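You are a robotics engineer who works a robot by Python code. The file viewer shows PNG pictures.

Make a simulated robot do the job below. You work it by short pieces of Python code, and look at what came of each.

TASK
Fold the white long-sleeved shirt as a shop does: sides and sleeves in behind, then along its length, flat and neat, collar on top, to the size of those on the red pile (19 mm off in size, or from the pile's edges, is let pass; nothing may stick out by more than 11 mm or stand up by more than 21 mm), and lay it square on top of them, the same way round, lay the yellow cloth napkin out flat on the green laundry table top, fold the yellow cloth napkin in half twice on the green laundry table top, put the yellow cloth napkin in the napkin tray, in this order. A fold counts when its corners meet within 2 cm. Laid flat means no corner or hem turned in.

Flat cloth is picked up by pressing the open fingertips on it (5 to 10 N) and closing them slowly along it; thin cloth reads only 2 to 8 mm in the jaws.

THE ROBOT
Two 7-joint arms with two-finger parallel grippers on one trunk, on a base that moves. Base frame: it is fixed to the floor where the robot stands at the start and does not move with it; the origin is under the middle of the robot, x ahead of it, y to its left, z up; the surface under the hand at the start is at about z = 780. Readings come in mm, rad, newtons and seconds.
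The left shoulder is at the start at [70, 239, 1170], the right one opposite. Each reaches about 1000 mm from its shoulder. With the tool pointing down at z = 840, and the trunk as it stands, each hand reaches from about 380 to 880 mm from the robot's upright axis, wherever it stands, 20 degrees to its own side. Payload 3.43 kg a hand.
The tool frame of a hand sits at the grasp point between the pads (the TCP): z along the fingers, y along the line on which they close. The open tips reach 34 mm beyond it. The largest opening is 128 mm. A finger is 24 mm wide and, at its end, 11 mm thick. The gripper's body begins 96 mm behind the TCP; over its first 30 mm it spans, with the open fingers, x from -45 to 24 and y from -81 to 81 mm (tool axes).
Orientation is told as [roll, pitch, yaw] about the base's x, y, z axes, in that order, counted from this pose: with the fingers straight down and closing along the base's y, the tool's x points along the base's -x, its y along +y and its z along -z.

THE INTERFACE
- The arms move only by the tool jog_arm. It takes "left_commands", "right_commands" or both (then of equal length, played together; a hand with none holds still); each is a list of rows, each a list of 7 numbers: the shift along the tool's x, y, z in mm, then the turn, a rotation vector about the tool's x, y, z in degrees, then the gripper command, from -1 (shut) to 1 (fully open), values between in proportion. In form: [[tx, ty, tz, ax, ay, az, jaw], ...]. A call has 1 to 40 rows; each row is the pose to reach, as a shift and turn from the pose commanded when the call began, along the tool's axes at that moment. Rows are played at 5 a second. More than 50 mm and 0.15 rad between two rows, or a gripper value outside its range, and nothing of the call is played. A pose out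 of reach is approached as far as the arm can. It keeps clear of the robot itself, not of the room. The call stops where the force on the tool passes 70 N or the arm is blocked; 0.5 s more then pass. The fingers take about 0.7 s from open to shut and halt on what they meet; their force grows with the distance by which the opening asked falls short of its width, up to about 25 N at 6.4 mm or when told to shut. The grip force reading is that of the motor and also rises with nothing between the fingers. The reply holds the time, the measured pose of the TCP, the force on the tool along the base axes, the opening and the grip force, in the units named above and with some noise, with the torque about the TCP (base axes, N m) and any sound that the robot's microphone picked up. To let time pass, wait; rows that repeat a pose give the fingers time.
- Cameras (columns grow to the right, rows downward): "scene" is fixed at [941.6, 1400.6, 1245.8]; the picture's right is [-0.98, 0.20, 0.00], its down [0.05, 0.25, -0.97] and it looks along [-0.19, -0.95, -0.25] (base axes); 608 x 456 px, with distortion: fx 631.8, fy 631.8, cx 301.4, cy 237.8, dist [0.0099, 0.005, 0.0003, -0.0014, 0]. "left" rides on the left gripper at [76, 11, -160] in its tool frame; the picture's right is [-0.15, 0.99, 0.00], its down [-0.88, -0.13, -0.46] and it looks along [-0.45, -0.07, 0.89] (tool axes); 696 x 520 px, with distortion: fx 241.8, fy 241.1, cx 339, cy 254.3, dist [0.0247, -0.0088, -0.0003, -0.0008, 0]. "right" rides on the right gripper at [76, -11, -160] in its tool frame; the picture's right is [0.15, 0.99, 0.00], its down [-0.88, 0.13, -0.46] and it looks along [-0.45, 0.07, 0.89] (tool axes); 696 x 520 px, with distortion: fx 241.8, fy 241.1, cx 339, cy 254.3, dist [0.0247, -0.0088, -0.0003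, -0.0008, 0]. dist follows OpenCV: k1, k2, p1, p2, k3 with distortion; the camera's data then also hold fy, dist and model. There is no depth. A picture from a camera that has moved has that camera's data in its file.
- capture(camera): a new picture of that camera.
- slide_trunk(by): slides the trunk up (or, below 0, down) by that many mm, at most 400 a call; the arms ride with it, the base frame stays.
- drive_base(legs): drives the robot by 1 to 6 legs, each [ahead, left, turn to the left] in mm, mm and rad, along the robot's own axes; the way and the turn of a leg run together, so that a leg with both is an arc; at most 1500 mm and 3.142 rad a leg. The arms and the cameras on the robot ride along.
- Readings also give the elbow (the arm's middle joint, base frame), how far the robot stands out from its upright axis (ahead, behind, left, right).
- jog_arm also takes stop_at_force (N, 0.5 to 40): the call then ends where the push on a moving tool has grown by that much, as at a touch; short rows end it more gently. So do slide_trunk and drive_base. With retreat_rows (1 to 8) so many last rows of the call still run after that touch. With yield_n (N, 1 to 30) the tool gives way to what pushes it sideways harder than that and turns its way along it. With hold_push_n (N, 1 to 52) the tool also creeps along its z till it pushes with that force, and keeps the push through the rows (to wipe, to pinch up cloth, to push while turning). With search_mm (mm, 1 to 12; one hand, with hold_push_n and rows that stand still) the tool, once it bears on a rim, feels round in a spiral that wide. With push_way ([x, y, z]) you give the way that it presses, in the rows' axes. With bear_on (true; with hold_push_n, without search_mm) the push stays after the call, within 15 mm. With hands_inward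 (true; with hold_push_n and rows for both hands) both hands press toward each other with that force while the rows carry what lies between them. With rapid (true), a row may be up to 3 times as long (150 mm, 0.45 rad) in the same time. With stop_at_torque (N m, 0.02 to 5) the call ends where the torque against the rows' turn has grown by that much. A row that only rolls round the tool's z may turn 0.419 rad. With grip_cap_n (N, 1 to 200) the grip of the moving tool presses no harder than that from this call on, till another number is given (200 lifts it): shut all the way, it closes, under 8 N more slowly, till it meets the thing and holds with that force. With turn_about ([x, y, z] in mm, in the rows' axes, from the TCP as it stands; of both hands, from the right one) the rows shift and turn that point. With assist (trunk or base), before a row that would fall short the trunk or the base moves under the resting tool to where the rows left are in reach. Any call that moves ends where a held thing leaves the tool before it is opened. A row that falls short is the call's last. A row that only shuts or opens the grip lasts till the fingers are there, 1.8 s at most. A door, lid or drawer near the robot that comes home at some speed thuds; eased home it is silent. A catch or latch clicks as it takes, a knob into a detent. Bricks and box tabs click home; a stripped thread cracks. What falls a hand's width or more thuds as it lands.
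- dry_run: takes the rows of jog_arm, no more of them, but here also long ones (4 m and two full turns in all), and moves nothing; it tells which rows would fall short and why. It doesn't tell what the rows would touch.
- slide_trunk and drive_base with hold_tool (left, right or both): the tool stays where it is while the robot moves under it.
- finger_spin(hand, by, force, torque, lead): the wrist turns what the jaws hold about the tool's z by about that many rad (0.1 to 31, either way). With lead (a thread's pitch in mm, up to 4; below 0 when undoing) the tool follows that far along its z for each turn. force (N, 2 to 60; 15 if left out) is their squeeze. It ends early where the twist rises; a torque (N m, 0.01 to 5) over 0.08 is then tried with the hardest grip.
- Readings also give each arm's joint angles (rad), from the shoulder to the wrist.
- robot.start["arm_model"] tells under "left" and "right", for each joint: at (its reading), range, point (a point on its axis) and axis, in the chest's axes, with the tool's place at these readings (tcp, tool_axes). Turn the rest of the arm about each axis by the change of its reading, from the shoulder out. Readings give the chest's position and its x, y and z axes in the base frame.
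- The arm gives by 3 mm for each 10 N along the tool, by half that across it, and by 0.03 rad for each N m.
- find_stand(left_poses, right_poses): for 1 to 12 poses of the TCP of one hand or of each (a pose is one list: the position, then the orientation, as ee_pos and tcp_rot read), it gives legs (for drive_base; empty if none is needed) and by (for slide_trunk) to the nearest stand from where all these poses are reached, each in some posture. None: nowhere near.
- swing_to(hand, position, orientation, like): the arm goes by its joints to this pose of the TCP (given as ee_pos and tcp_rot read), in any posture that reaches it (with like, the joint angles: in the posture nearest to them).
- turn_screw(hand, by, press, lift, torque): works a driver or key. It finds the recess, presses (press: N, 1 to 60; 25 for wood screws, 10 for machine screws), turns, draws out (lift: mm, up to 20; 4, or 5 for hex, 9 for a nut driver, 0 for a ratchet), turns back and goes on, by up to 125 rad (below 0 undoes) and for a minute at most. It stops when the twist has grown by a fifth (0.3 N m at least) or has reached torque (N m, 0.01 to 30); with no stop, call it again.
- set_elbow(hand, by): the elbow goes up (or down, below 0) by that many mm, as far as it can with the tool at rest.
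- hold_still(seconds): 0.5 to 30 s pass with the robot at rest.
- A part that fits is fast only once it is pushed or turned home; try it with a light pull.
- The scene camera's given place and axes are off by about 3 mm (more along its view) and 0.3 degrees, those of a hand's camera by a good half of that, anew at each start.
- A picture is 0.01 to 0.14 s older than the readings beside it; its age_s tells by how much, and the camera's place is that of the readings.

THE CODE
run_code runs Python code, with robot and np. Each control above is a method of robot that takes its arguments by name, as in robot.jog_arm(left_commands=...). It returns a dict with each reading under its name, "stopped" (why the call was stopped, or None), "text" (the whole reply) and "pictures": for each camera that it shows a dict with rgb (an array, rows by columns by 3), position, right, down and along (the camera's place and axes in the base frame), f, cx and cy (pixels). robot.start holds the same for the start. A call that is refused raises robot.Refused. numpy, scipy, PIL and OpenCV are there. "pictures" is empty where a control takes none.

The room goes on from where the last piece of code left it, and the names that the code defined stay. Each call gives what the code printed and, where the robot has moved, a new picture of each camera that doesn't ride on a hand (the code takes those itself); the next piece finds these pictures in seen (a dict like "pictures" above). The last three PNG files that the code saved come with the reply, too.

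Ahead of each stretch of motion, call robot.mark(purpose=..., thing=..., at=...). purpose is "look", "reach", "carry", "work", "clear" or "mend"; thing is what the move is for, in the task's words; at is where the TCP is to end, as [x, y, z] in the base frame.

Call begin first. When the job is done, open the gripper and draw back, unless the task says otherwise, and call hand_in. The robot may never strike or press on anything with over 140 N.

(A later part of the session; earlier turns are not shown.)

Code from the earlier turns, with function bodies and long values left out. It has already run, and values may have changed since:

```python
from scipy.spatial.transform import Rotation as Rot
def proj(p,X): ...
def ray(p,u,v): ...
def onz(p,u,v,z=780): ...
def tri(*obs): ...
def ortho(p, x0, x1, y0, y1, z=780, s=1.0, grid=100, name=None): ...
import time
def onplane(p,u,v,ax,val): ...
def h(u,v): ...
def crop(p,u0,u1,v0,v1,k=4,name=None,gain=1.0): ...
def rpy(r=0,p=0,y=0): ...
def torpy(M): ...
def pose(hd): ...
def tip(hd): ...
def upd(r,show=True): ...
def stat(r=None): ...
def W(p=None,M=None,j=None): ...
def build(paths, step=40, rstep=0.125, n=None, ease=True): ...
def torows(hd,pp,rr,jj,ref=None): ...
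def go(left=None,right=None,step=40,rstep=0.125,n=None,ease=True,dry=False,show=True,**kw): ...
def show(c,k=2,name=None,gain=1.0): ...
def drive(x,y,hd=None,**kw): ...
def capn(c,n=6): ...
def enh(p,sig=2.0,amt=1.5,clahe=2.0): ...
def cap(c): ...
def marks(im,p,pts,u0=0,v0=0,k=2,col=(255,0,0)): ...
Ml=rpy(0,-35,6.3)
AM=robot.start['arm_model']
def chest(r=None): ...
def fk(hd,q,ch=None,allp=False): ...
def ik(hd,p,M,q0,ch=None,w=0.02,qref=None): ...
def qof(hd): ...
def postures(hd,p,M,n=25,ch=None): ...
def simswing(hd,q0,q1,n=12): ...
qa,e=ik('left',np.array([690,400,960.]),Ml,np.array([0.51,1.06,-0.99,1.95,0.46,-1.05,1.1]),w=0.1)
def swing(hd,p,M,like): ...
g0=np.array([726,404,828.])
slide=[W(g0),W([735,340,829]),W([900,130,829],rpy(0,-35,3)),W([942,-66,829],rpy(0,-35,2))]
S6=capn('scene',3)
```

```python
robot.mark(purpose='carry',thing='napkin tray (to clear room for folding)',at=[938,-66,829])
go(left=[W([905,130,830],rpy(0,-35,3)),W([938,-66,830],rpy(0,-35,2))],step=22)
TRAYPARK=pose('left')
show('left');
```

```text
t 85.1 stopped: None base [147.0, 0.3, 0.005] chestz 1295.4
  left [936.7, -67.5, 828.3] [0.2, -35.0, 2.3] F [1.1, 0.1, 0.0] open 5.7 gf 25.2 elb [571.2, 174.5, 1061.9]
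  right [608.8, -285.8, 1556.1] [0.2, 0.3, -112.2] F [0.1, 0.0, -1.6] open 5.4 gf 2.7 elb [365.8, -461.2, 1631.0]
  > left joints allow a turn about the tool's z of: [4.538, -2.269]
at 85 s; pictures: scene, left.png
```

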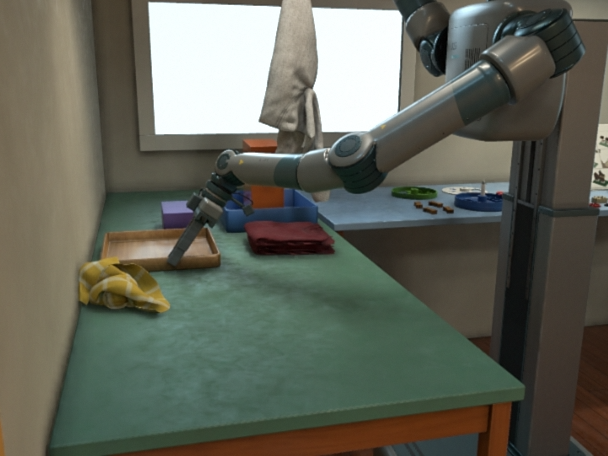

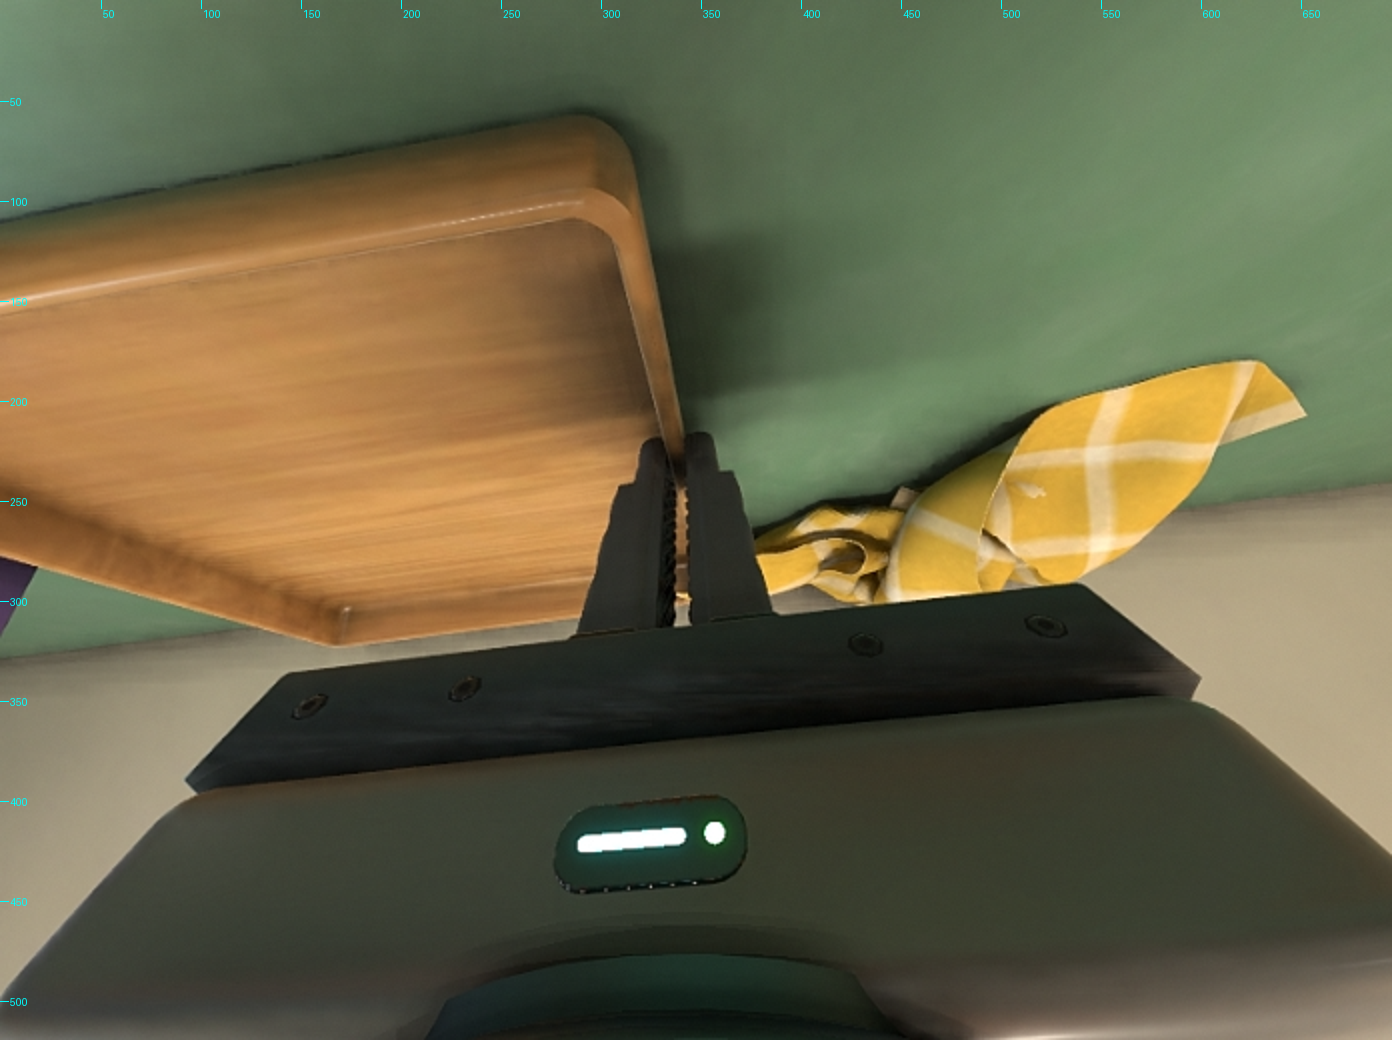

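```python
def RX(a): return Rot.from_euler('x',a,degrees=True).as_matrix()
def RY(a): return Rot.from_euler('y',a,degrees=True).as_matrix()
def RZ(a): return Rot.from_euler('z',a,degrees=True).as_matrix()
def track(hd,poses,q0=None,ch=None):
    q=qof(hd) if q0 is None else np.array(q0); rg=np.array(AM[hd]['range'])
    for p,M in poses:
        q,e=ik(hd,np.array(p,float),M,q,ch,w=0.1)
        print(p,np.round(q,2),'err',round(e,1),'mar',round(np.minimum(q-rg[:,0],rg[:,1]-q).min(),2),'elb',np.round(fk(hd,q,ch,True)[2][3]))
    return q
ch=(np.array([110,200,1296.]),np.eye(3)); B=rpy(0,0,-90)
track('left',[([750,350,950],rpy(0,-20,-30)),([650,380,1000],RX(-40)@rpy(0,0,-70)),([600,380,1000],RX(-80)@B),([600,330,1050],RX(-120)@B),([600,130,1150],RX(-135)@B),([600,200,1300],RX(-90)@B),([600,300,1400],RX(-45)@B),([600,350,1400],B),([900,400,820],B)],ch=ch)
print()
track('right',[([600,50,1600],rpy(0,0,-112)),([600,50,1600],rpy(0,0,-22))],ch=ch)
B2=rpy(0,0,90)
for pp,MM in [([600,50,1400],B2),([600,200,1150],RX(90)@B2),([900,100,820],B2)]:
    print(pp); postures('right',pp,MM,ch=ch)
```

```text
[750, 350, 950] [ 1.27  0.68 -1.5   1.84  1.11 -1.24  0.67] err 0.0 mar 0.68 elb [ 514.  684. 1197.]
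[650, 380, 1000] [ 1.    0.96 -1.12  1.92  1.73 -1.12 -0.43] err 0.0 mar 0.59 elb [ 412.  771. 1163.]
[600, 380, 1000] [ 0.22  0.69 -0.23  1.82  2.05 -1.28 -1.24] err 0.0 mar 0.69 elb [281. 706. 977.]
[600, 330, 1050] [ 0.13  0.23 -0.01  1.66  2.31 -1.43 -1.39] err 0.0 mar 0.55 elb [265. 536. 888.]
[600, 130, 1150] [ 0.21 -0.03 -0.35  1.75  2.32 -1.04 -1.54] err 0.0 mar 0.37 elb [298. 413. 886.]
[600, 200, 1300] [ 0.81  0.5  -0.46  2.17  1.79 -0.94 -0.36] err 0.0 mar 0.35 elb [ 474.  630. 1053.]
[600, 300, 1400] [ 1.75  0.78 -1.02  1.9   2.18 -1.39 -0.25] err 0.0 mar 0.61 elb [ 491.  721. 1372.]
[600, 350, 1400] [ 2.33  0.57 -1.7   1.73  2.25 -1.75 -0.39] err 0.0 mar 0.25 elb [ 452.  643. 1555.]
[900, 400, 820] [ 1.2   0.11 -1.27  0.37  1.2  -1.32 -1.31] err 0.0 mar 0.34 elb [ 580.  453. 1151.]

[600, 50, 1600] [ 2.7   0.28 -2.08  1.08 -0.58  2.01 -0.46] err 0.0 mar 0.0 elb [ 369. -132. 1669.]
[600, 50, 1600] [ 2.7   0.28 -2.08  1.08 -0.58  2.01 -2.03] err 0.0 mar 0.0 elb [ 369. -132. 1669.]
[600, 50, 1400]
[-0.9   2.57  1.56  1.73 -0.94  1.82  2.81] margin 0.0 elbow [ 470. -246. 1533.]
[ 2.33  0.57 -1.7   1.73  2.25 -1.75 -0.39] margin 0.25 elbow [ 453. -243. 1555.]
[ 2.49  0.53 -1.94  1.73 -0.79  1.62  2.63] margin 0.37 elbow [ 417. -232. 1596.]
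[600, 200, 1150]
[ 1.5   0.82 -1.93  2.09 -2.51 -0.41 -2.49] margin 0.35 elbow [ 488. -334. 1265.]
[ 1.11  0.85 -1.41  2.09 -0.31  0.36  1.53] margin 0.43 elbow [ 454. -341. 1166.]
[ 0.48  0.47 -0.46  2.09  1.81 -0.97 -0.75] margin 0.43 elbow [ 384. -220.  966.]
[900, 100, 820]
at 85 s; pictures: none, as the robot has not moved
```

```python
def safe(left=None,right=None,**kw):
    kk={k:v for k,v in kw.items() if k in('step','rstep','n','ease')}
    r=go(left=left,right=right,dry=True,**kk)
    if 'every row is in reach' not in r['text']: raise RuntimeError('not in reach')
    return go(left=left,right=right,**kw)
robot.mark(purpose='clear',thing='napkin tray (to clear room for folding)',at=[700,200,980])
go(left=W(j=36),n=1,show=False)
safe(left=[W([915,-60,900]),W([700,200,980],RX(-30)@rpy(0,-10,-50),50)])
robot.mark(purpose='reach',thing='white long-sleeved shirt (shoulder)',at=[620,350,1080])
upd(robot.slide_trunk(by=110),False)
drive(110,200,0.0)
```

```text
dry 14 every row is in reach
t 90.2 stopped: None base [147.0, 0.3, 0.005] chestz 1297.5
  left [703.0, 201.5, 979.6] [-22.2, -31.9, -41.8] F [-0.9, -0.2, -0.3] open 49.9 gf 0.1 elb [422.6, 568.5, 1117.0]
  right [607.8, -283.7, 1555.4] [0.2, 0.3, -112.2] F [-0.6, -0.2, -1.1] open 5.4 gf 2.8 elb [364.9, -464.5, 1631.4]
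  > left joints allow a turn about the tool's z of: [2.793, -2.967]
t 95.3 stopped: None base [107.8, 201.9, -0.004] chestz 1403.7
  left [668.5, 395.7, 1089.6] [-22.3, -31.9, -42.1] F [0.9, -0.9, -0.7] open 49.9 gf 0.2 elb [394.8, 773.0, 1226.9]
  right [570.8, -88.5, 1664.2] [0.2, 0.3, -112.5] F [-0.3, 0.8, -1.7] open 5.4 gf 2.9 elb [326.4, -263.7, 1738.2]
at 96 s; pictures: scene
```

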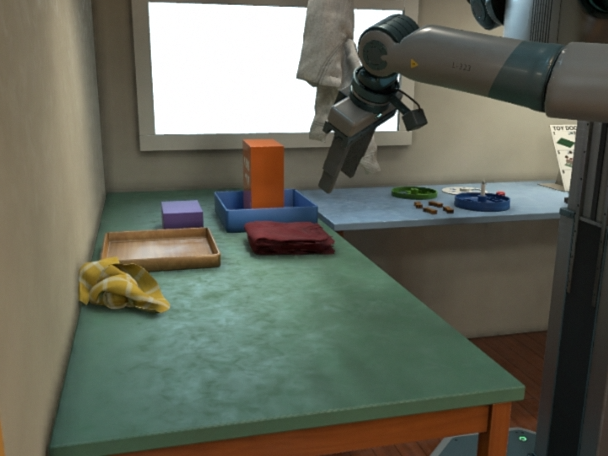

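```python
robot.mark(purpose='reach',thing='white long-sleeved shirt (shoulder)',at=[620,250,1115])
safe(left=[W([640,340,1090],RX(-75)@rpy(0,0,-80),90),W([620,250,1115],RX(-120)@B,110)],right=[W([600,-40,1662],rpy(0,0,-67)),W([620,0,1660],rpy(0,0,-22))])
time.sleep(2)
```

```text
dry 14 every row is in reach
t 100.6 stopped: None base [107.7, 201.8, -0.004] chestz 1403.9
  left [619.6, 251.2, 1115.4] [-179.7, -60.1, 89.7] F [0.0, 0.4, -0.4] open 109.7 gf 0.0 elb [296.4, 567.5, 1009.3]
  right [617.7, 3.4, 1661.5] [-0.1, -0.1, -22.1] F [0.6, -0.2, -0.5] open 5.4 gf 2.7 elb [398.5, -199.7, 1734.8]
  > left joints allow a turn about the tool's z of: [1.571, -4.887]
  > right joints allow a turn about the tool's z of: [5.236, -1.047]
at 101 s; pictures: scene
```

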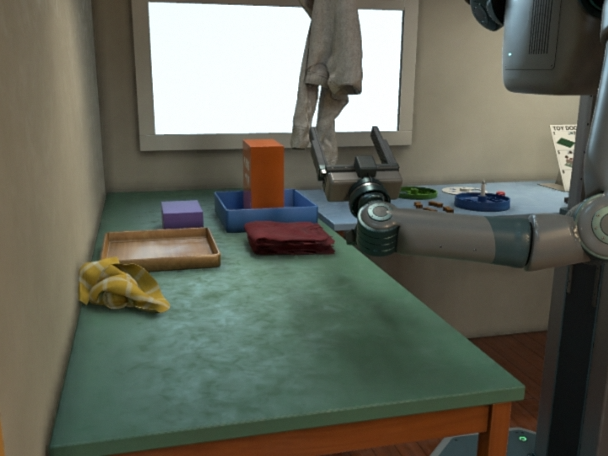

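```python
L7=capn('left',3); crop(enh(L7,clahe=1.5),150,550,20,340,k=3,name='a.png')
S7=capn('scene',3); crop(enh(S7,clahe=1.0),220,440,0,240,k=4,name='b.png')
R7=capn('right',3); crop(enh(R7,clahe=1.0),200,500,60,320,k=4,name='c.png')
```

```text
at 105 s; pictures: a.png, b.png, c.png
```

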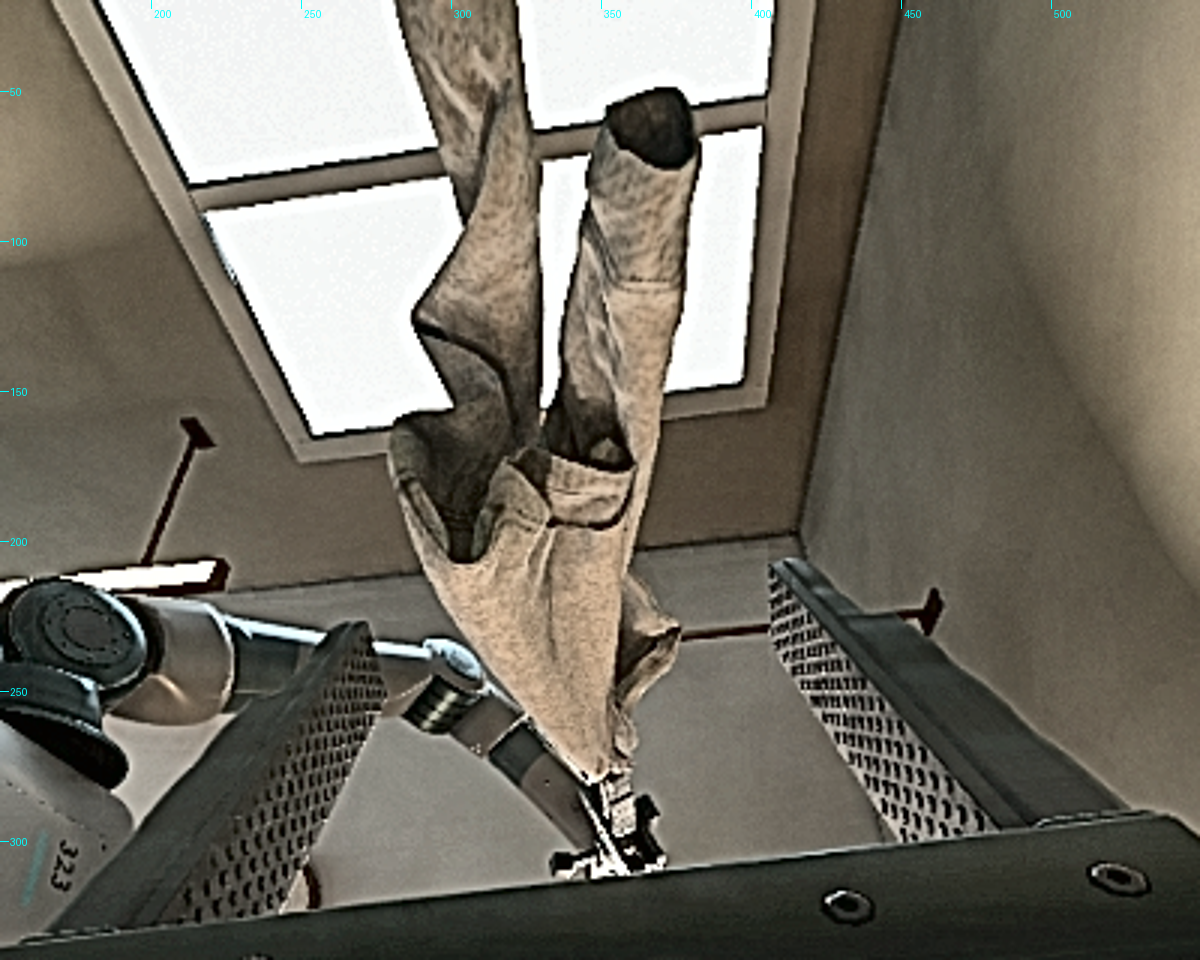

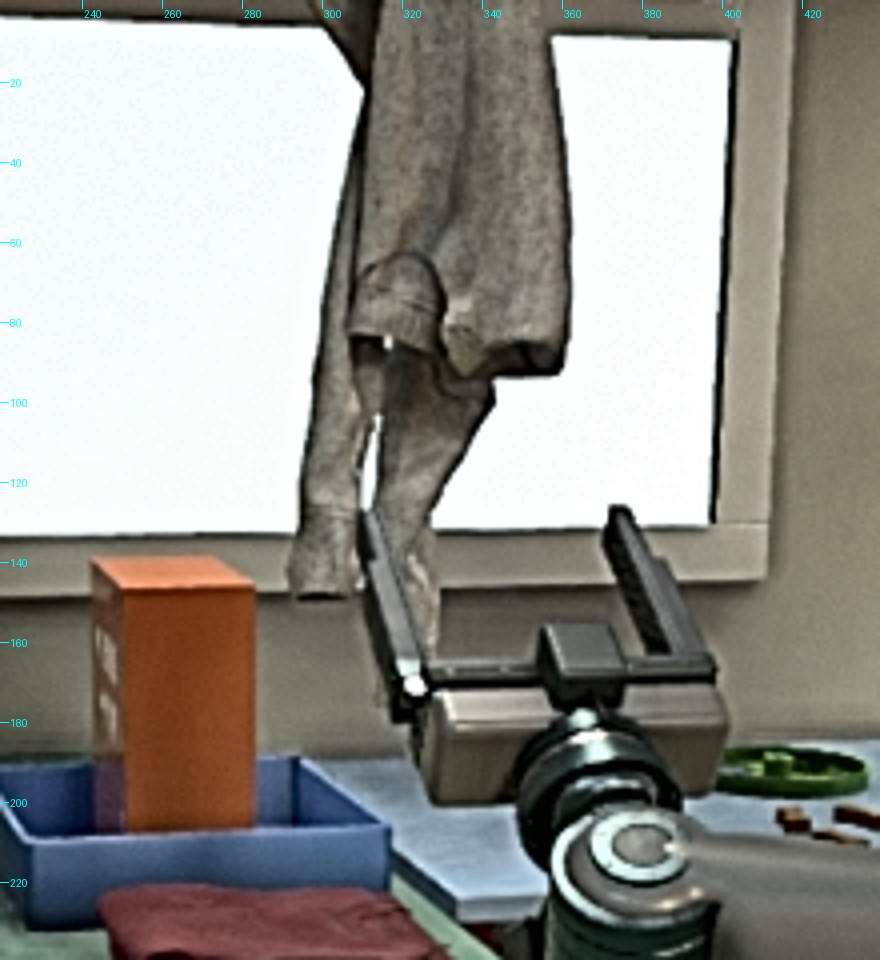

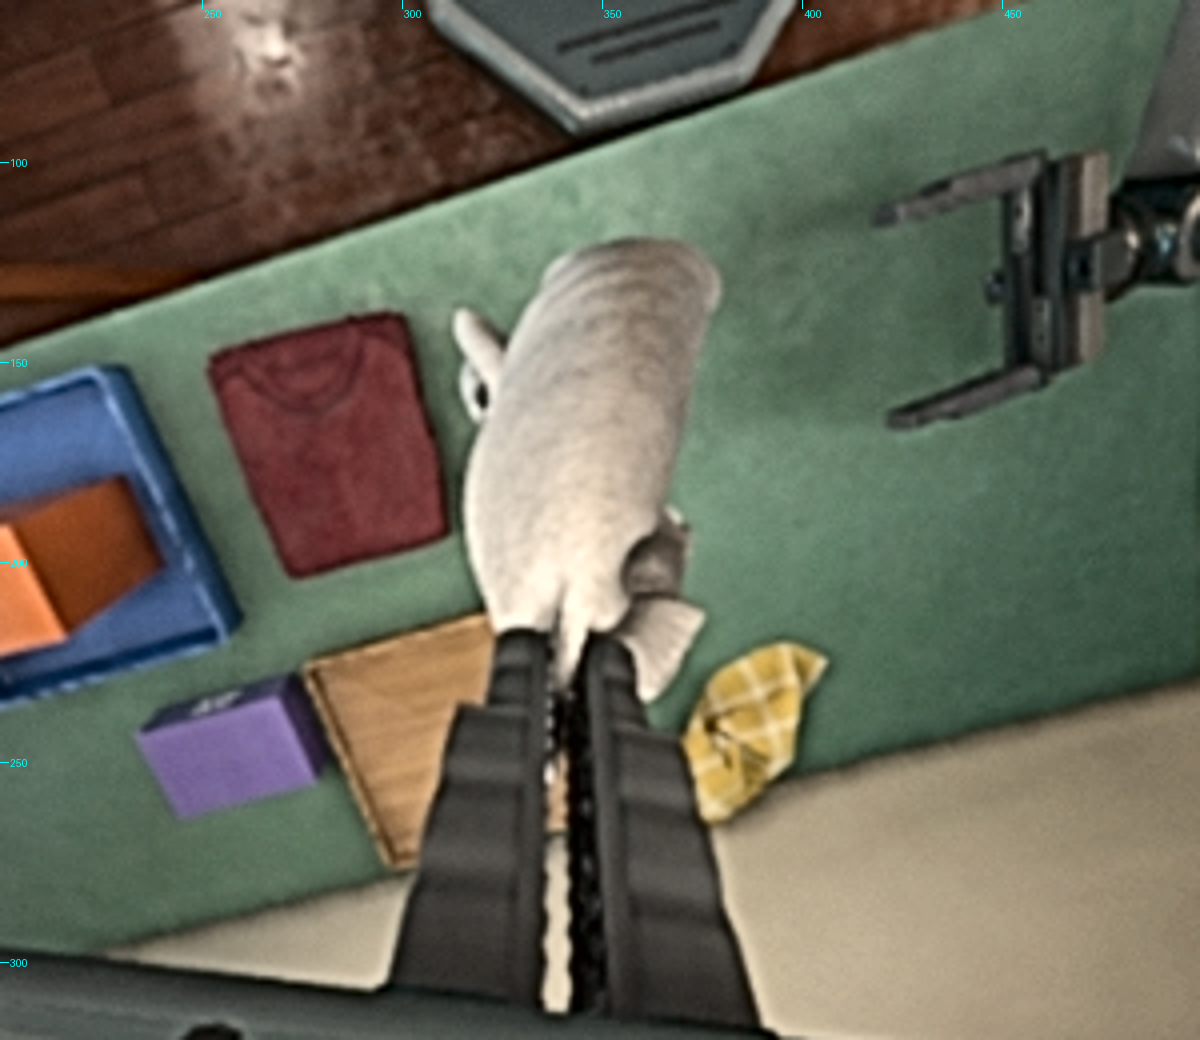

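```python
L7=capn('left',4); S7=capn('scene',4)
crop(enh(L7,amt=0.8,clahe=1.5),265,385,110,250,k=8,name='a.png')
crop(enh(S7,amt=0.8,clahe=2.0),285,375,30,130,k=10,name='b.png')
```

```text
at 105 s; pictures: a.png, b.png
```

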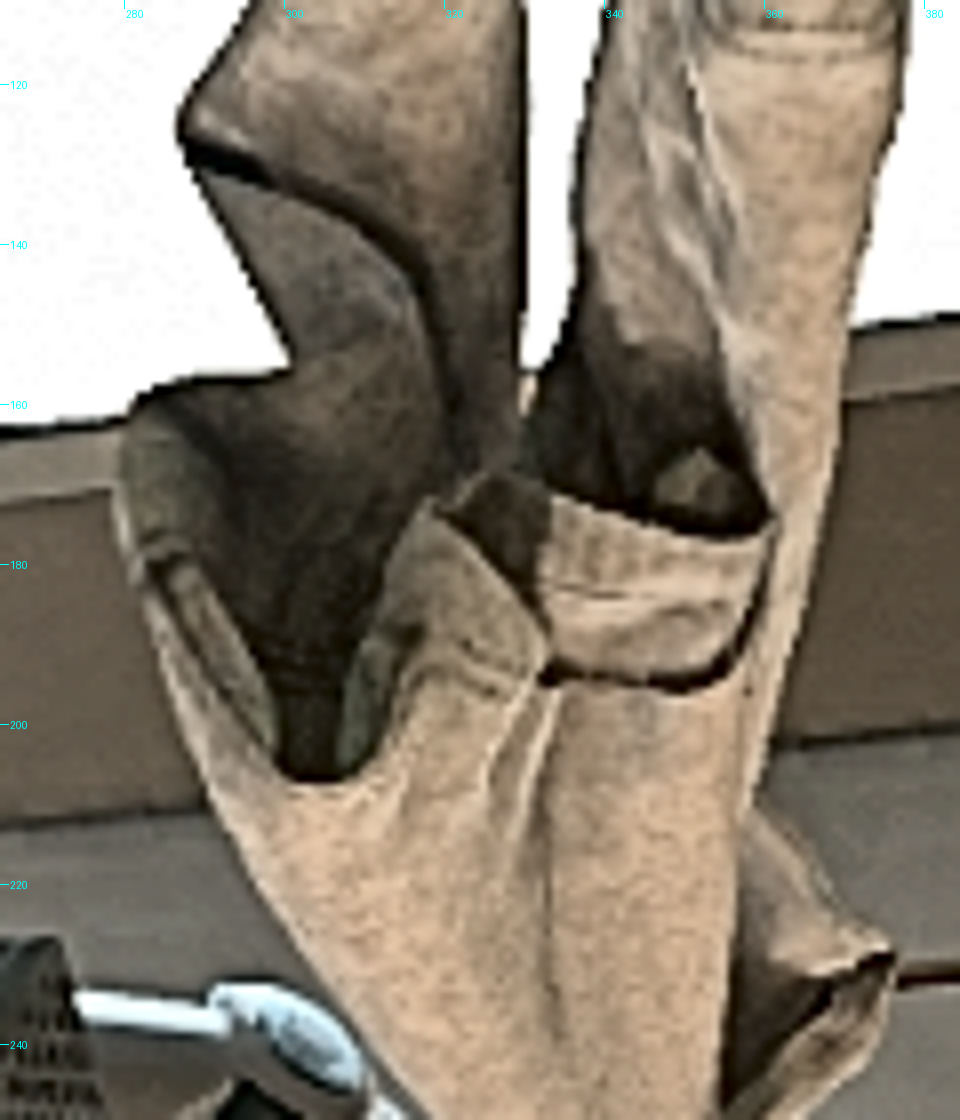

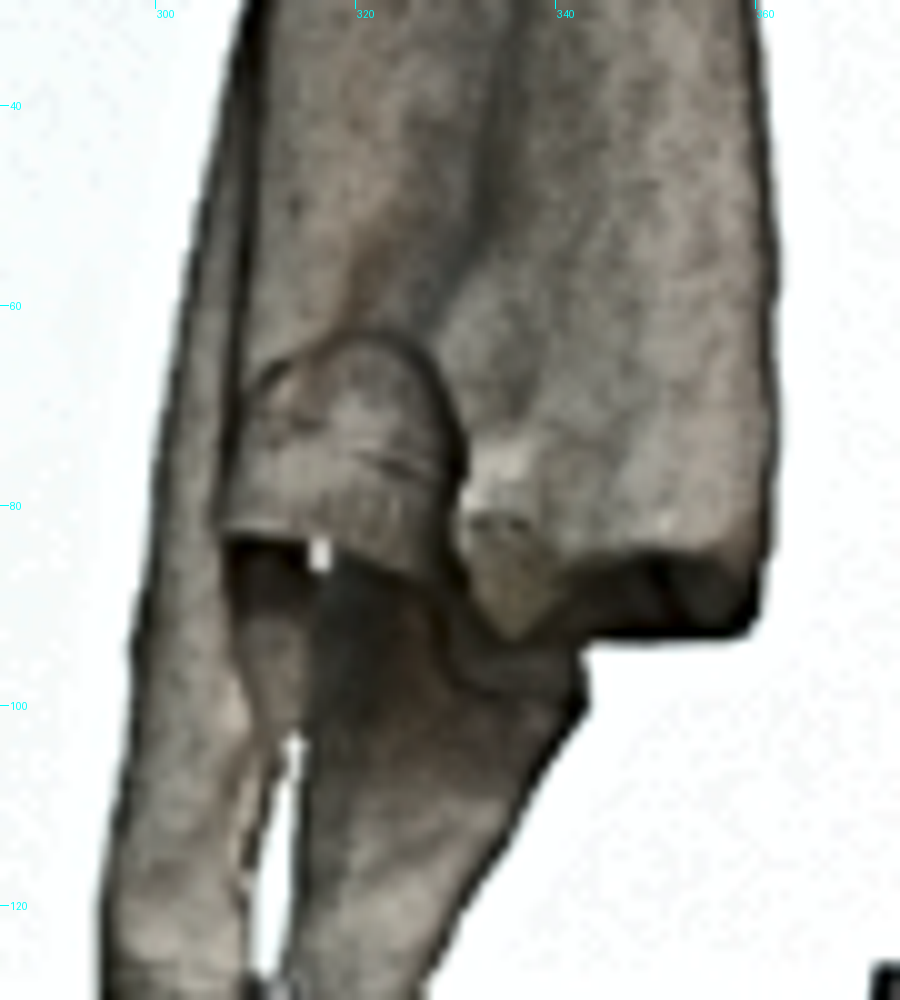

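```python
for nm,a,b in [('collar2',(361,175),(307,83)),('collar1',(318,173),(336,93)),('U',(303,206),(348,85)),('sh1',(284,180),(352,87)),('front neck',(347,196),(321,63)),('cuff2',(366,62),(300,149)),('elbow1',(287,127),(343,100)),('hem',(376,228),(296,0))]:
    print(nm,tri((L7,*a),(S7,*b)))
print(tip('right'),proj(L7,tip('right')), proj(S7,pose('left')[0]+pose('left')[1]@[0,60,34]),proj(S7,pose('left')[0]+pose('left')[1]@[0,-60,34]))
```

```text
collar2 (array([ 652.9,   46.9, 1224. ]), [array([-1.7,  1. ]), array([-1.3,  0.5])])
collar1 (array([ 589.7,   52.2, 1203.7]), [array([-1.4,  0.7]), array([-1.1,  0.2])])
U (array([ 568.8,   95.1, 1221.6]), [array([ 2.7, -1. ]), array([2., 0.])])
sh1 (array([ 541.5,   38.2, 1216. ]), [array([ 3.8, -1.2]), array([2.8, 0.1])])
front neck (array([ 625. ,   46.1, 1264.8]), [array([-2.8,  1.5]), array([-2.5,  0.7])])
cuff2 (array([ 666.2,   41.9, 1083.4]), [array([-1.8,  2. ]), array([-0.9,  0.7])])
elbow1 (array([ 544.8,  -51.3, 1184.8]), [array([-0.9,  0.4]), array([-0.7,  0.1])])
hem (array([ 676.4,   25.1, 1390.6]), [array([-3. ,  1.6]), array([-3.4,  1.2])])
[ 617.7    3.3 1627.5] [353.18422438 274.66022711] [310.9928311  134.94908987] [371.6839904  133.67022313]
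at 105 s; pictures: none, as the robot has not moved
```

```python
robot.mark(purpose='reach',thing='white long-sleeved shirt (shoulder)',at=[620,0,1660])
safe(right=W([618,3,1661],rpy(0,0,30)),rstep=0.1)
time.sleep(3)
```

```text
dry 11 every row is in reach
t 107.6 stopped: None base [107.7, 201.8, -0.004] chestz 1404.1
  left [619.7, 251.1, 1115.4] [-179.7, -60.1, 89.7] F [-0.4, -0.3, -0.3] open 109.7 gf 0.0 elb [296.4, 567.5, 1009.3]
  right [619.1, 4.1, 1661.2] [0.1, 0.1, 30.1] F [-0.6, 0.2, -1.7] open 5.4 gf 3.0 elb [399.4, -202.3, 1735.0]
  > right joints allow a turn about the tool's z of: [6.109, -0.175]
at 108 s; pictures: scene
```

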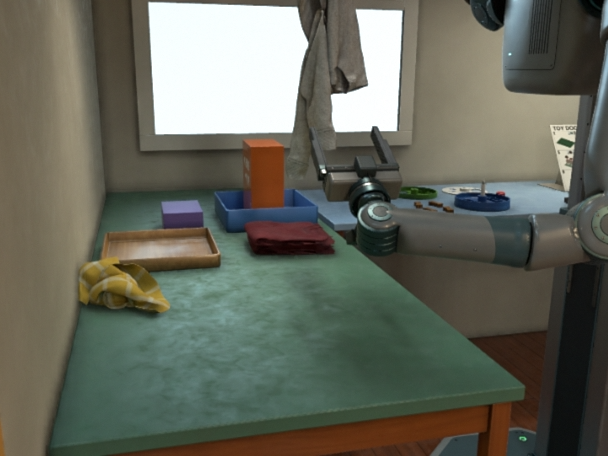

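```python
L8=capn('left',3); S8=capn('scene',3)
crop(enh(L8,amt=0.8,clahe=1.5),270,420,70,250,k=7,name='a.png')
crop(enh(S8,amt=0.8,clahe=2.0),275,385,10,150,k=8,name='b.png')
```

```text
at 109 s; pictures: a.png, b.png
```

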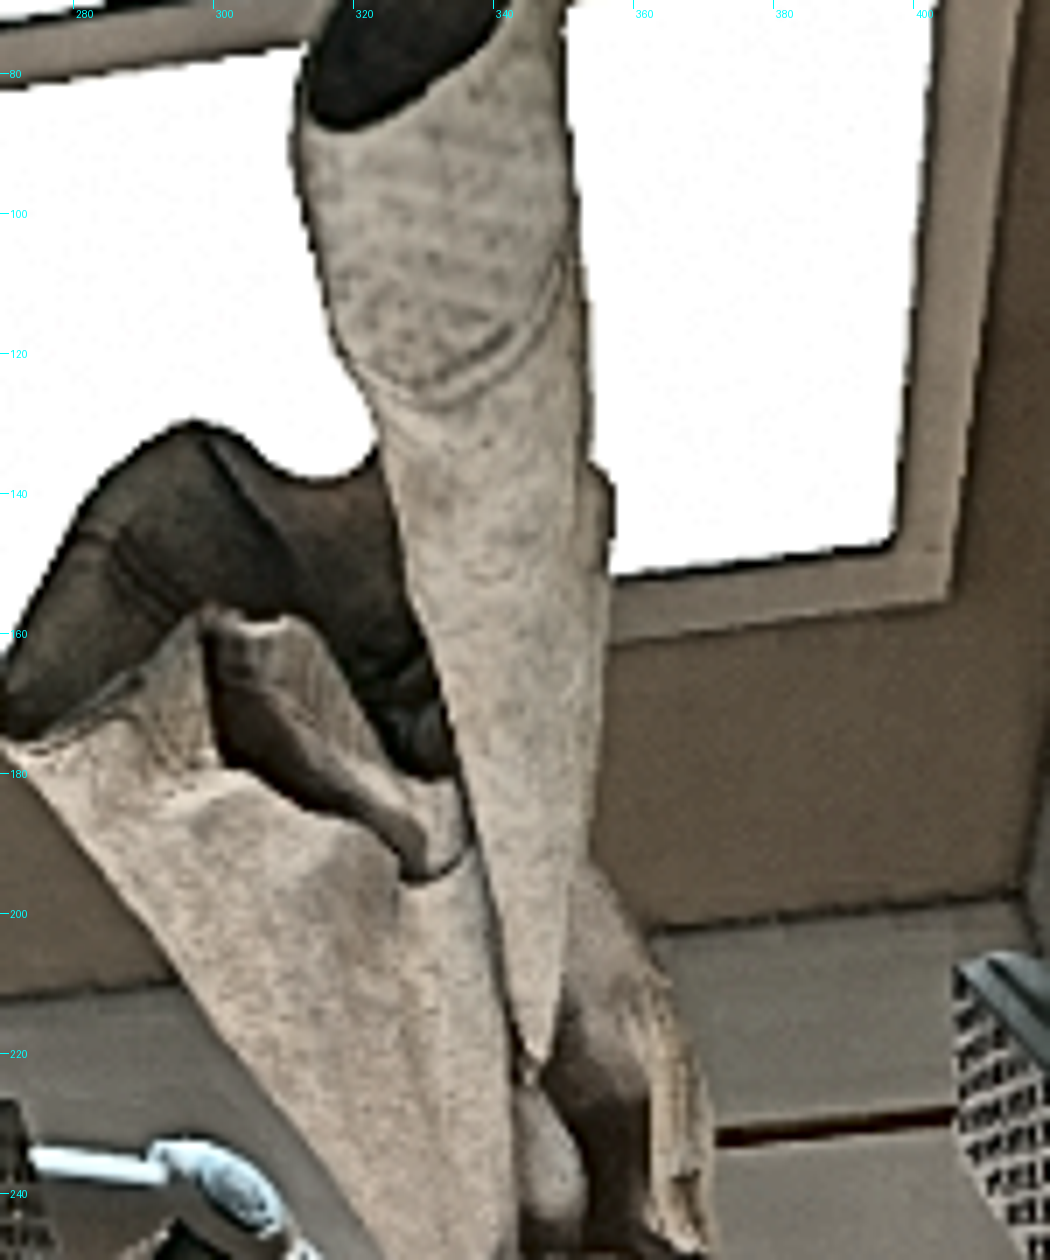

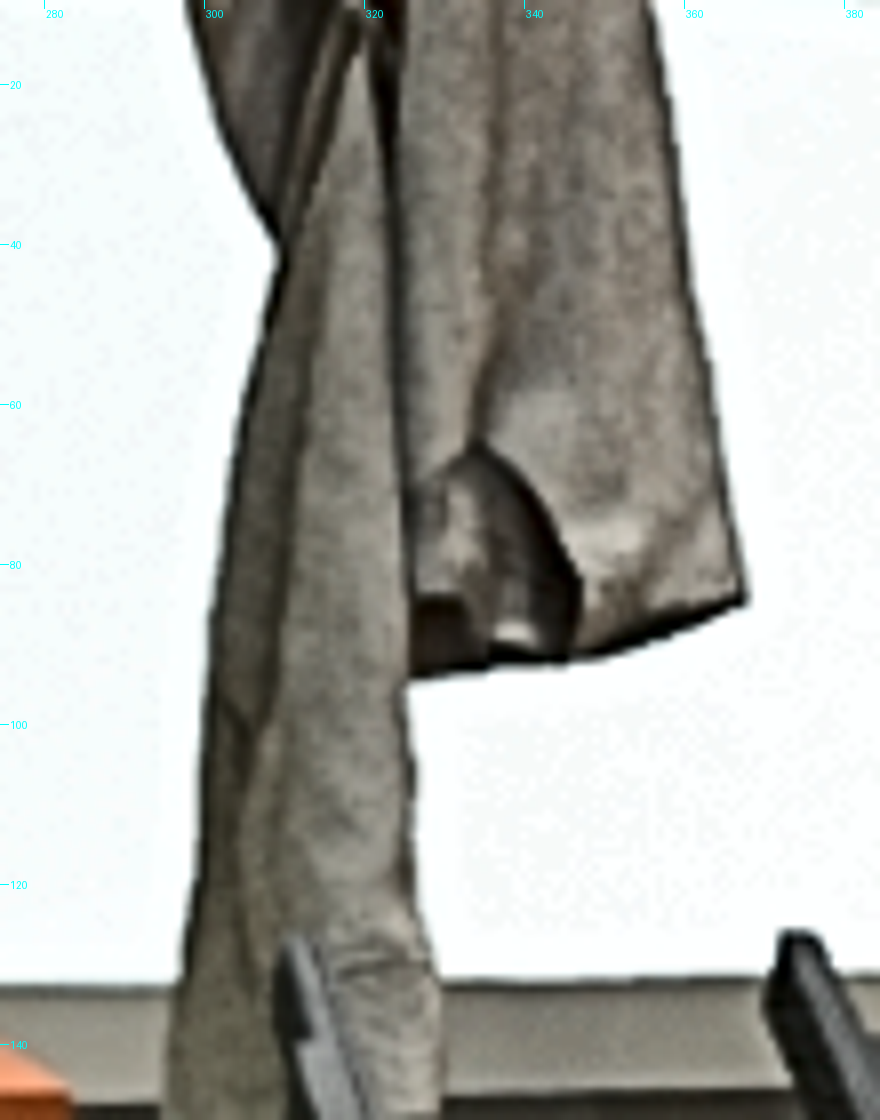

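```python
for nm,a,b in [('collar1',(298,157),(346,91)),('ribseam',(289,167),(354,87)),('U',(271,175),(368,85)),('frontedge',(300,180),(347,82)),('neckbottom',(326,193),(334,65)),('backcollar',(311,158),(336,90)),('cuff2',(325,78),(322,160))]:
    print(nm,tri((L8,*a),(S8,*b)))
R8=capn('right',2)
crop(enh(R8,clahe=1.0),240,460,100,280,k=5,name='c.png')
crop(enh(L8,amt=0.8,clahe=1.5),240,350,110,220,k=9,name='a.png')
```

```text
collar1 (array([ 555.9,    2.8, 1206.4]), [array([-2.4,  1. ]), array([-1.9,  0.3])])
ribseam (array([ 539.3,   11.5, 1215.4]), [array([-2. ,  0.7]), array([-1.6,  0.1])])
U (array([ 508.5,   18.1, 1220.1]), [array([-1.7,  0.5]), array([-1.3, -0. ])])
frontedge (array([ 557.9,   32.1, 1226.7]), [array([-0.1,  0. ]), array([-0.1,  0.1])])
neckbottom (array([ 591.4,   33.6, 1261.7]), [array([-1.9,  0.8]), array([-1.6,  0.3])])
backcollar (array([ 578.2,    6.6, 1208.8]), [array([-1.5,  0.7]), array([-1.2,  0.3])])
cuff2 (array([ 625.9,   97.2, 1067.6]), [array([ 1.8, -1.5]), array([ 0.8, -0.3])])
at 109 s; pictures: c.png, a.png
```

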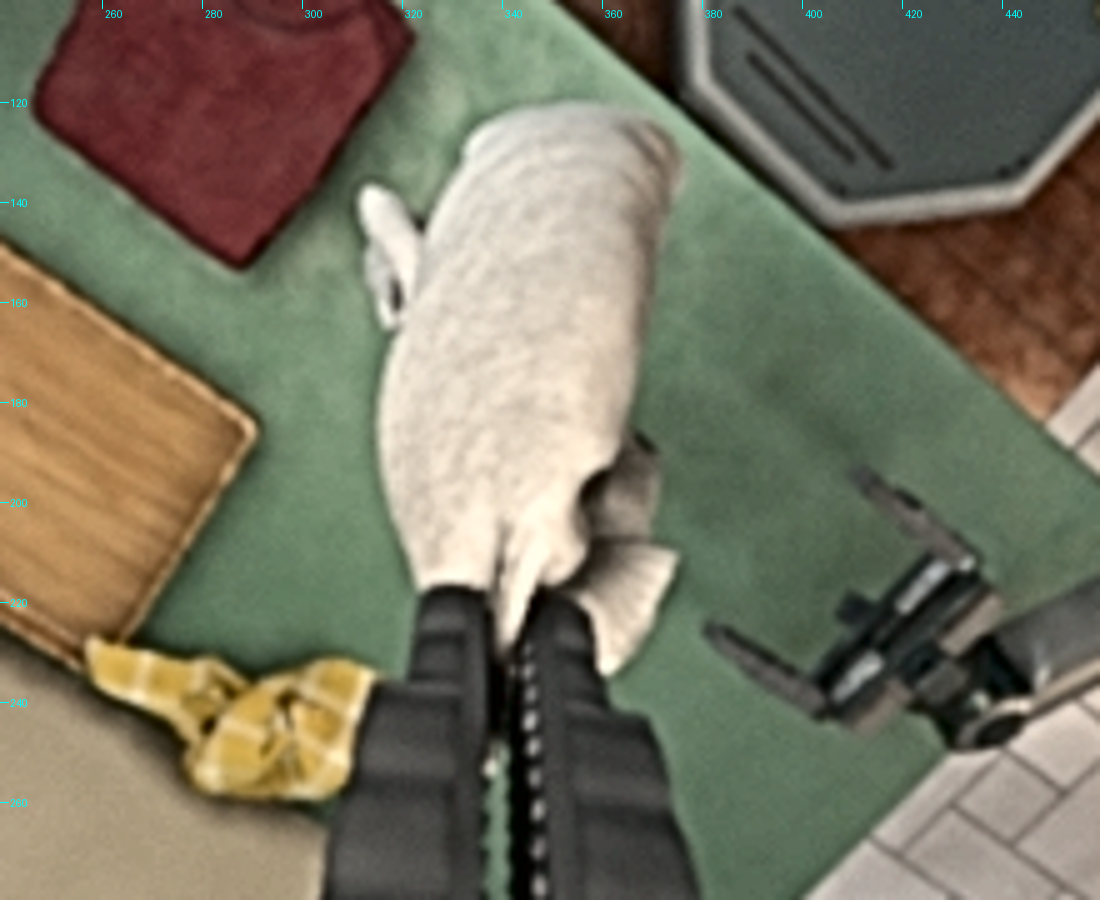

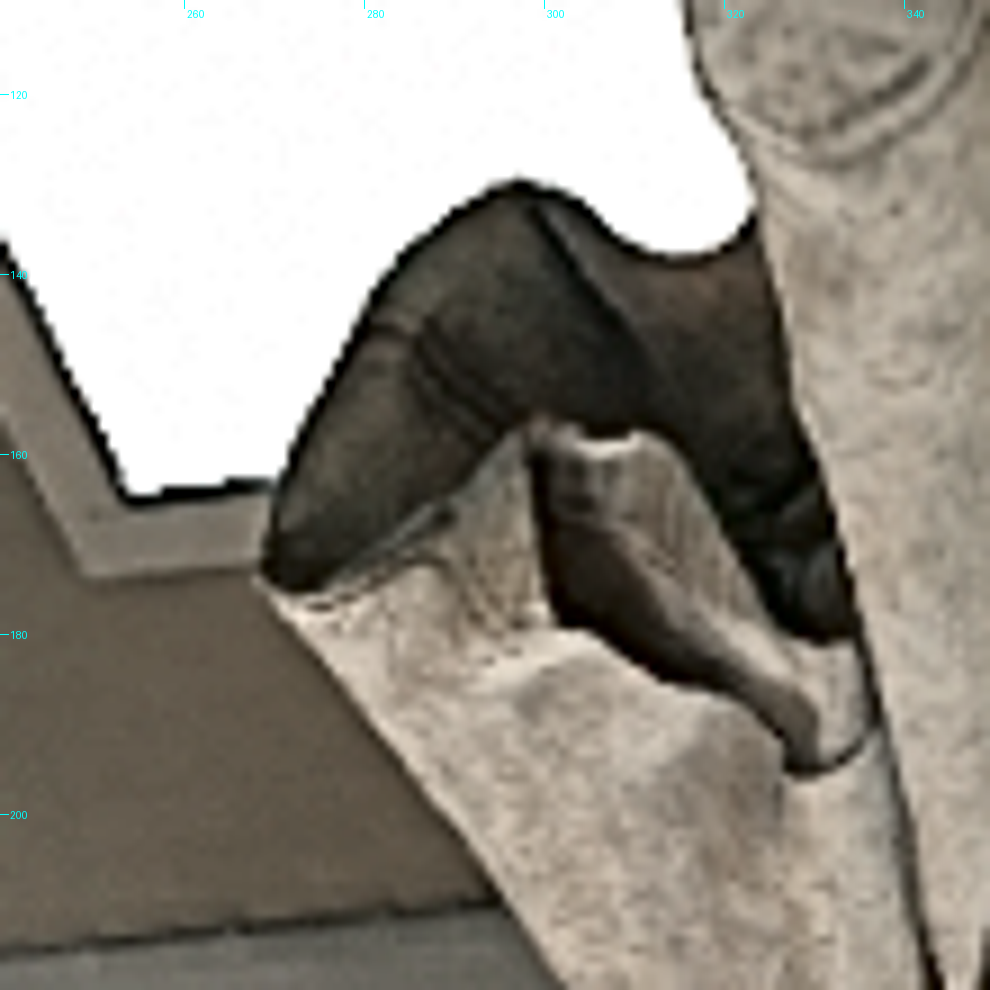

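```python
robot.mark(purpose='reach',thing='white long-sleeved shirt (collar end of the shoulder)',at=[594,125,1140])
Mg=RX(-142)@B
safe(left=[W([612,235,1115],RX(-127)@B,80),W([594,130,1138],Mg,36)],right=[W([619,4,1661],rpy(0,0,-15)),W([619,4,1661],rpy(0,0,-38))],rstep=0.08,step=20)
time.sleep(3.5)
```

```text
dry 17 every row is in reach
t 113.8 stopped: None base [107.7, 201.8, -0.004] chestz 1403.9
  left [594.4, 129.4, 1136.4] [-179.9, -37.9, 90.0] F [0.2, 0.3, -0.3] open 35.4 gf 0.0 elb [275.8, 393.3, 988.1]
  right [619.3, 2.8, 1660.2] [0.0, -0.1, -37.8] F [-0.5, -1.3, -1.5] open 5.4 gf 2.9 elb [359.1, -178.8, 1765.3]
  > left joints allow a turn about the tool's z of: [0.349, -5.061]
  > right joints allow a turn about the tool's z of: [4.887, -1.222]
at 114 s; pictures: scene
```

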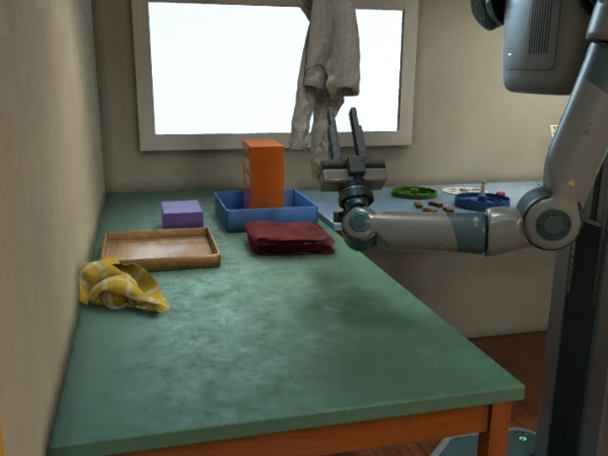

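```python
L9=capn('left',3); S9=capn('scene',3)
crop(enh(L9,amt=0.8,clahe=1.5),250,450,100,290,k=6,name='a.png')
crop(enh(S9,amt=0.8,clahe=2.0),285,395,20,160,k=8,name='b.png')
```

```text
at 118 s; pictures: a.png, b.png
```

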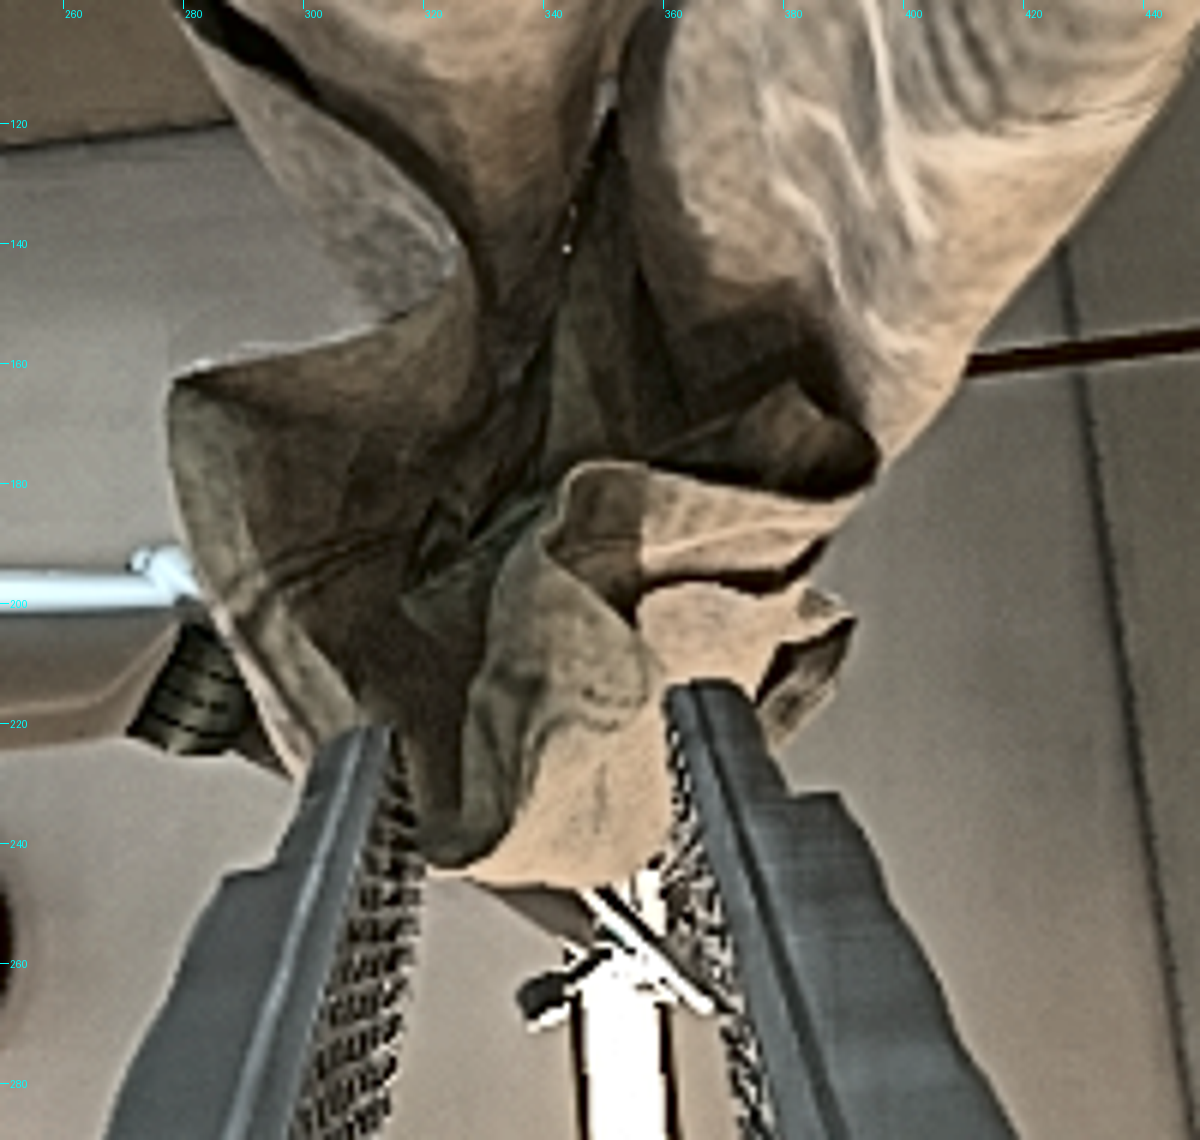

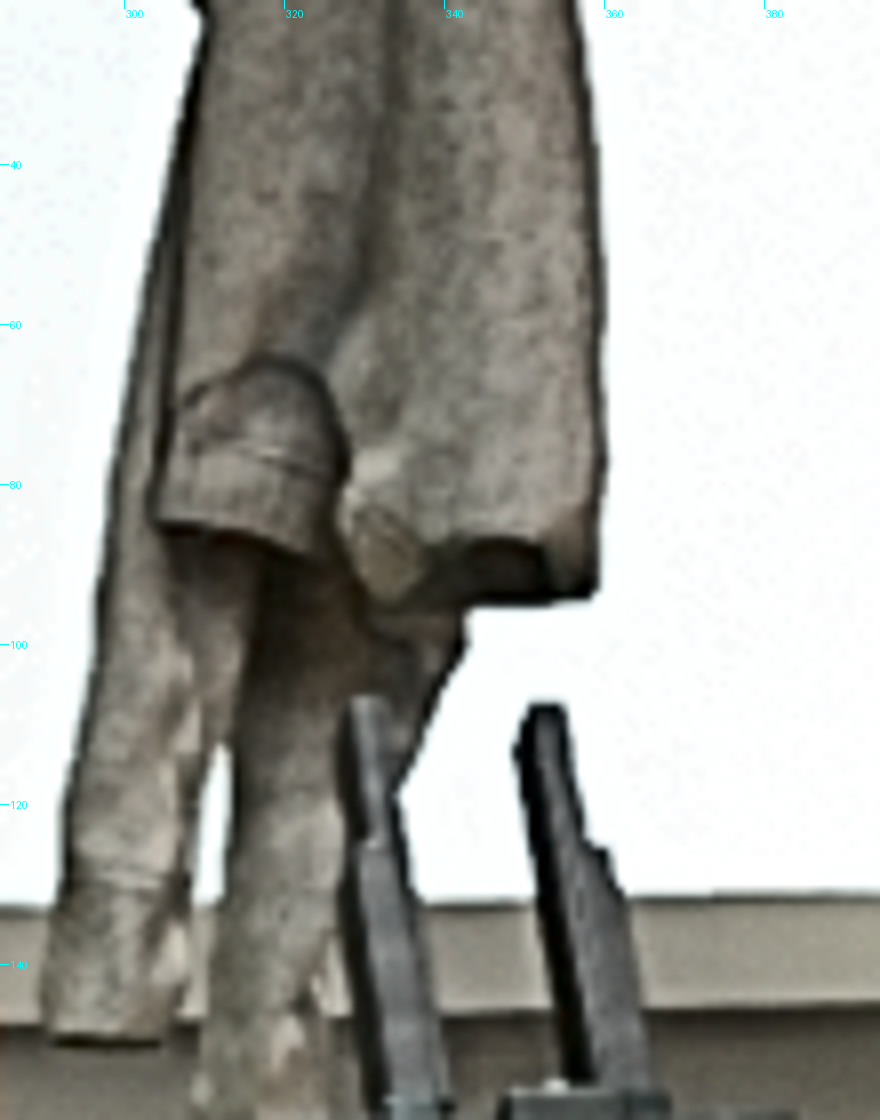

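```python
for nm,a,b in [('collar1',(339,189),(333,96)),('rib',(333,212),(336,90)),('U',(323,244),(347,87))]:
    print(nm,tri((L9,*a),(S9,*b)))
def TCP(tp,M): return np.array(tp,float)-34*M[:,2]
tg=TCP([595,58,1230],Mg)
robot.mark(purpose='reach',thing='white long-sleeved shirt (collar end of the shoulder)',at=tg.tolist())
go(left=W(tg,Mg,34),step=15)
go(left=W(j=0),n=2)
L9b=cap('left'); crop(enh(L9b,amt=0.8,clahe=1.5),250,450,100,290,k=5,name='a.png')
```

```text
collar1 (array([ 595.6,   55.2, 1197.9]), [array([-0.8,  0.3]), array([-0.4,  0.1])])
rib (array([ 589.6,   72.8, 1211. ]), [array([ 2.7, -1.2]), array([1.5, 0. ])])
U (array([ 574.5,  104.7, 1217.5]), [array([ 2.8, -1.2]), array([1.6, 0.2])])
t 120.9 stopped: None base [107.7, 201.8, -0.004] chestz 1403.3
  left [596.3, 78.3, 1202.4] [179.6, -38.0, 90.1] F [-0.5, -0.2, 0.1] open 33.1 gf 0.1 elb [287.8, 369.6, 995.0]
  right [619.3, 2.5, 1660.1] [0.0, -0.1, -37.8] F [0.0, 0.4, -1.0] open 5.4 gf 3.2 elb [361.0, -176.7, 1763.6]
  > left joints allow a turn about the tool's z of: [0.0, -5.061]
t 122.8 stopped: None base [107.7, 201.8, -0.004] chestz 1403.3
  left [595.0, 79.0, 1203.5] [179.8, -38.2, 90.1] F [1.1, -0.1, 1.8] open 2.9 gf 17.3 elb [284.2, 369.4, 994.0]
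  right [619.2, 2.5, 1660.1] [0.0, -0.1, -37.8] F [0.6, -0.7, -0.6] open 5.4 gf 2.6 elb [361.0, -176.7, 1763.6]
  > left joints allow a turn about the tool's z of: [0.0, -5.061]
at 124 s; pictures: scene, a.png
```

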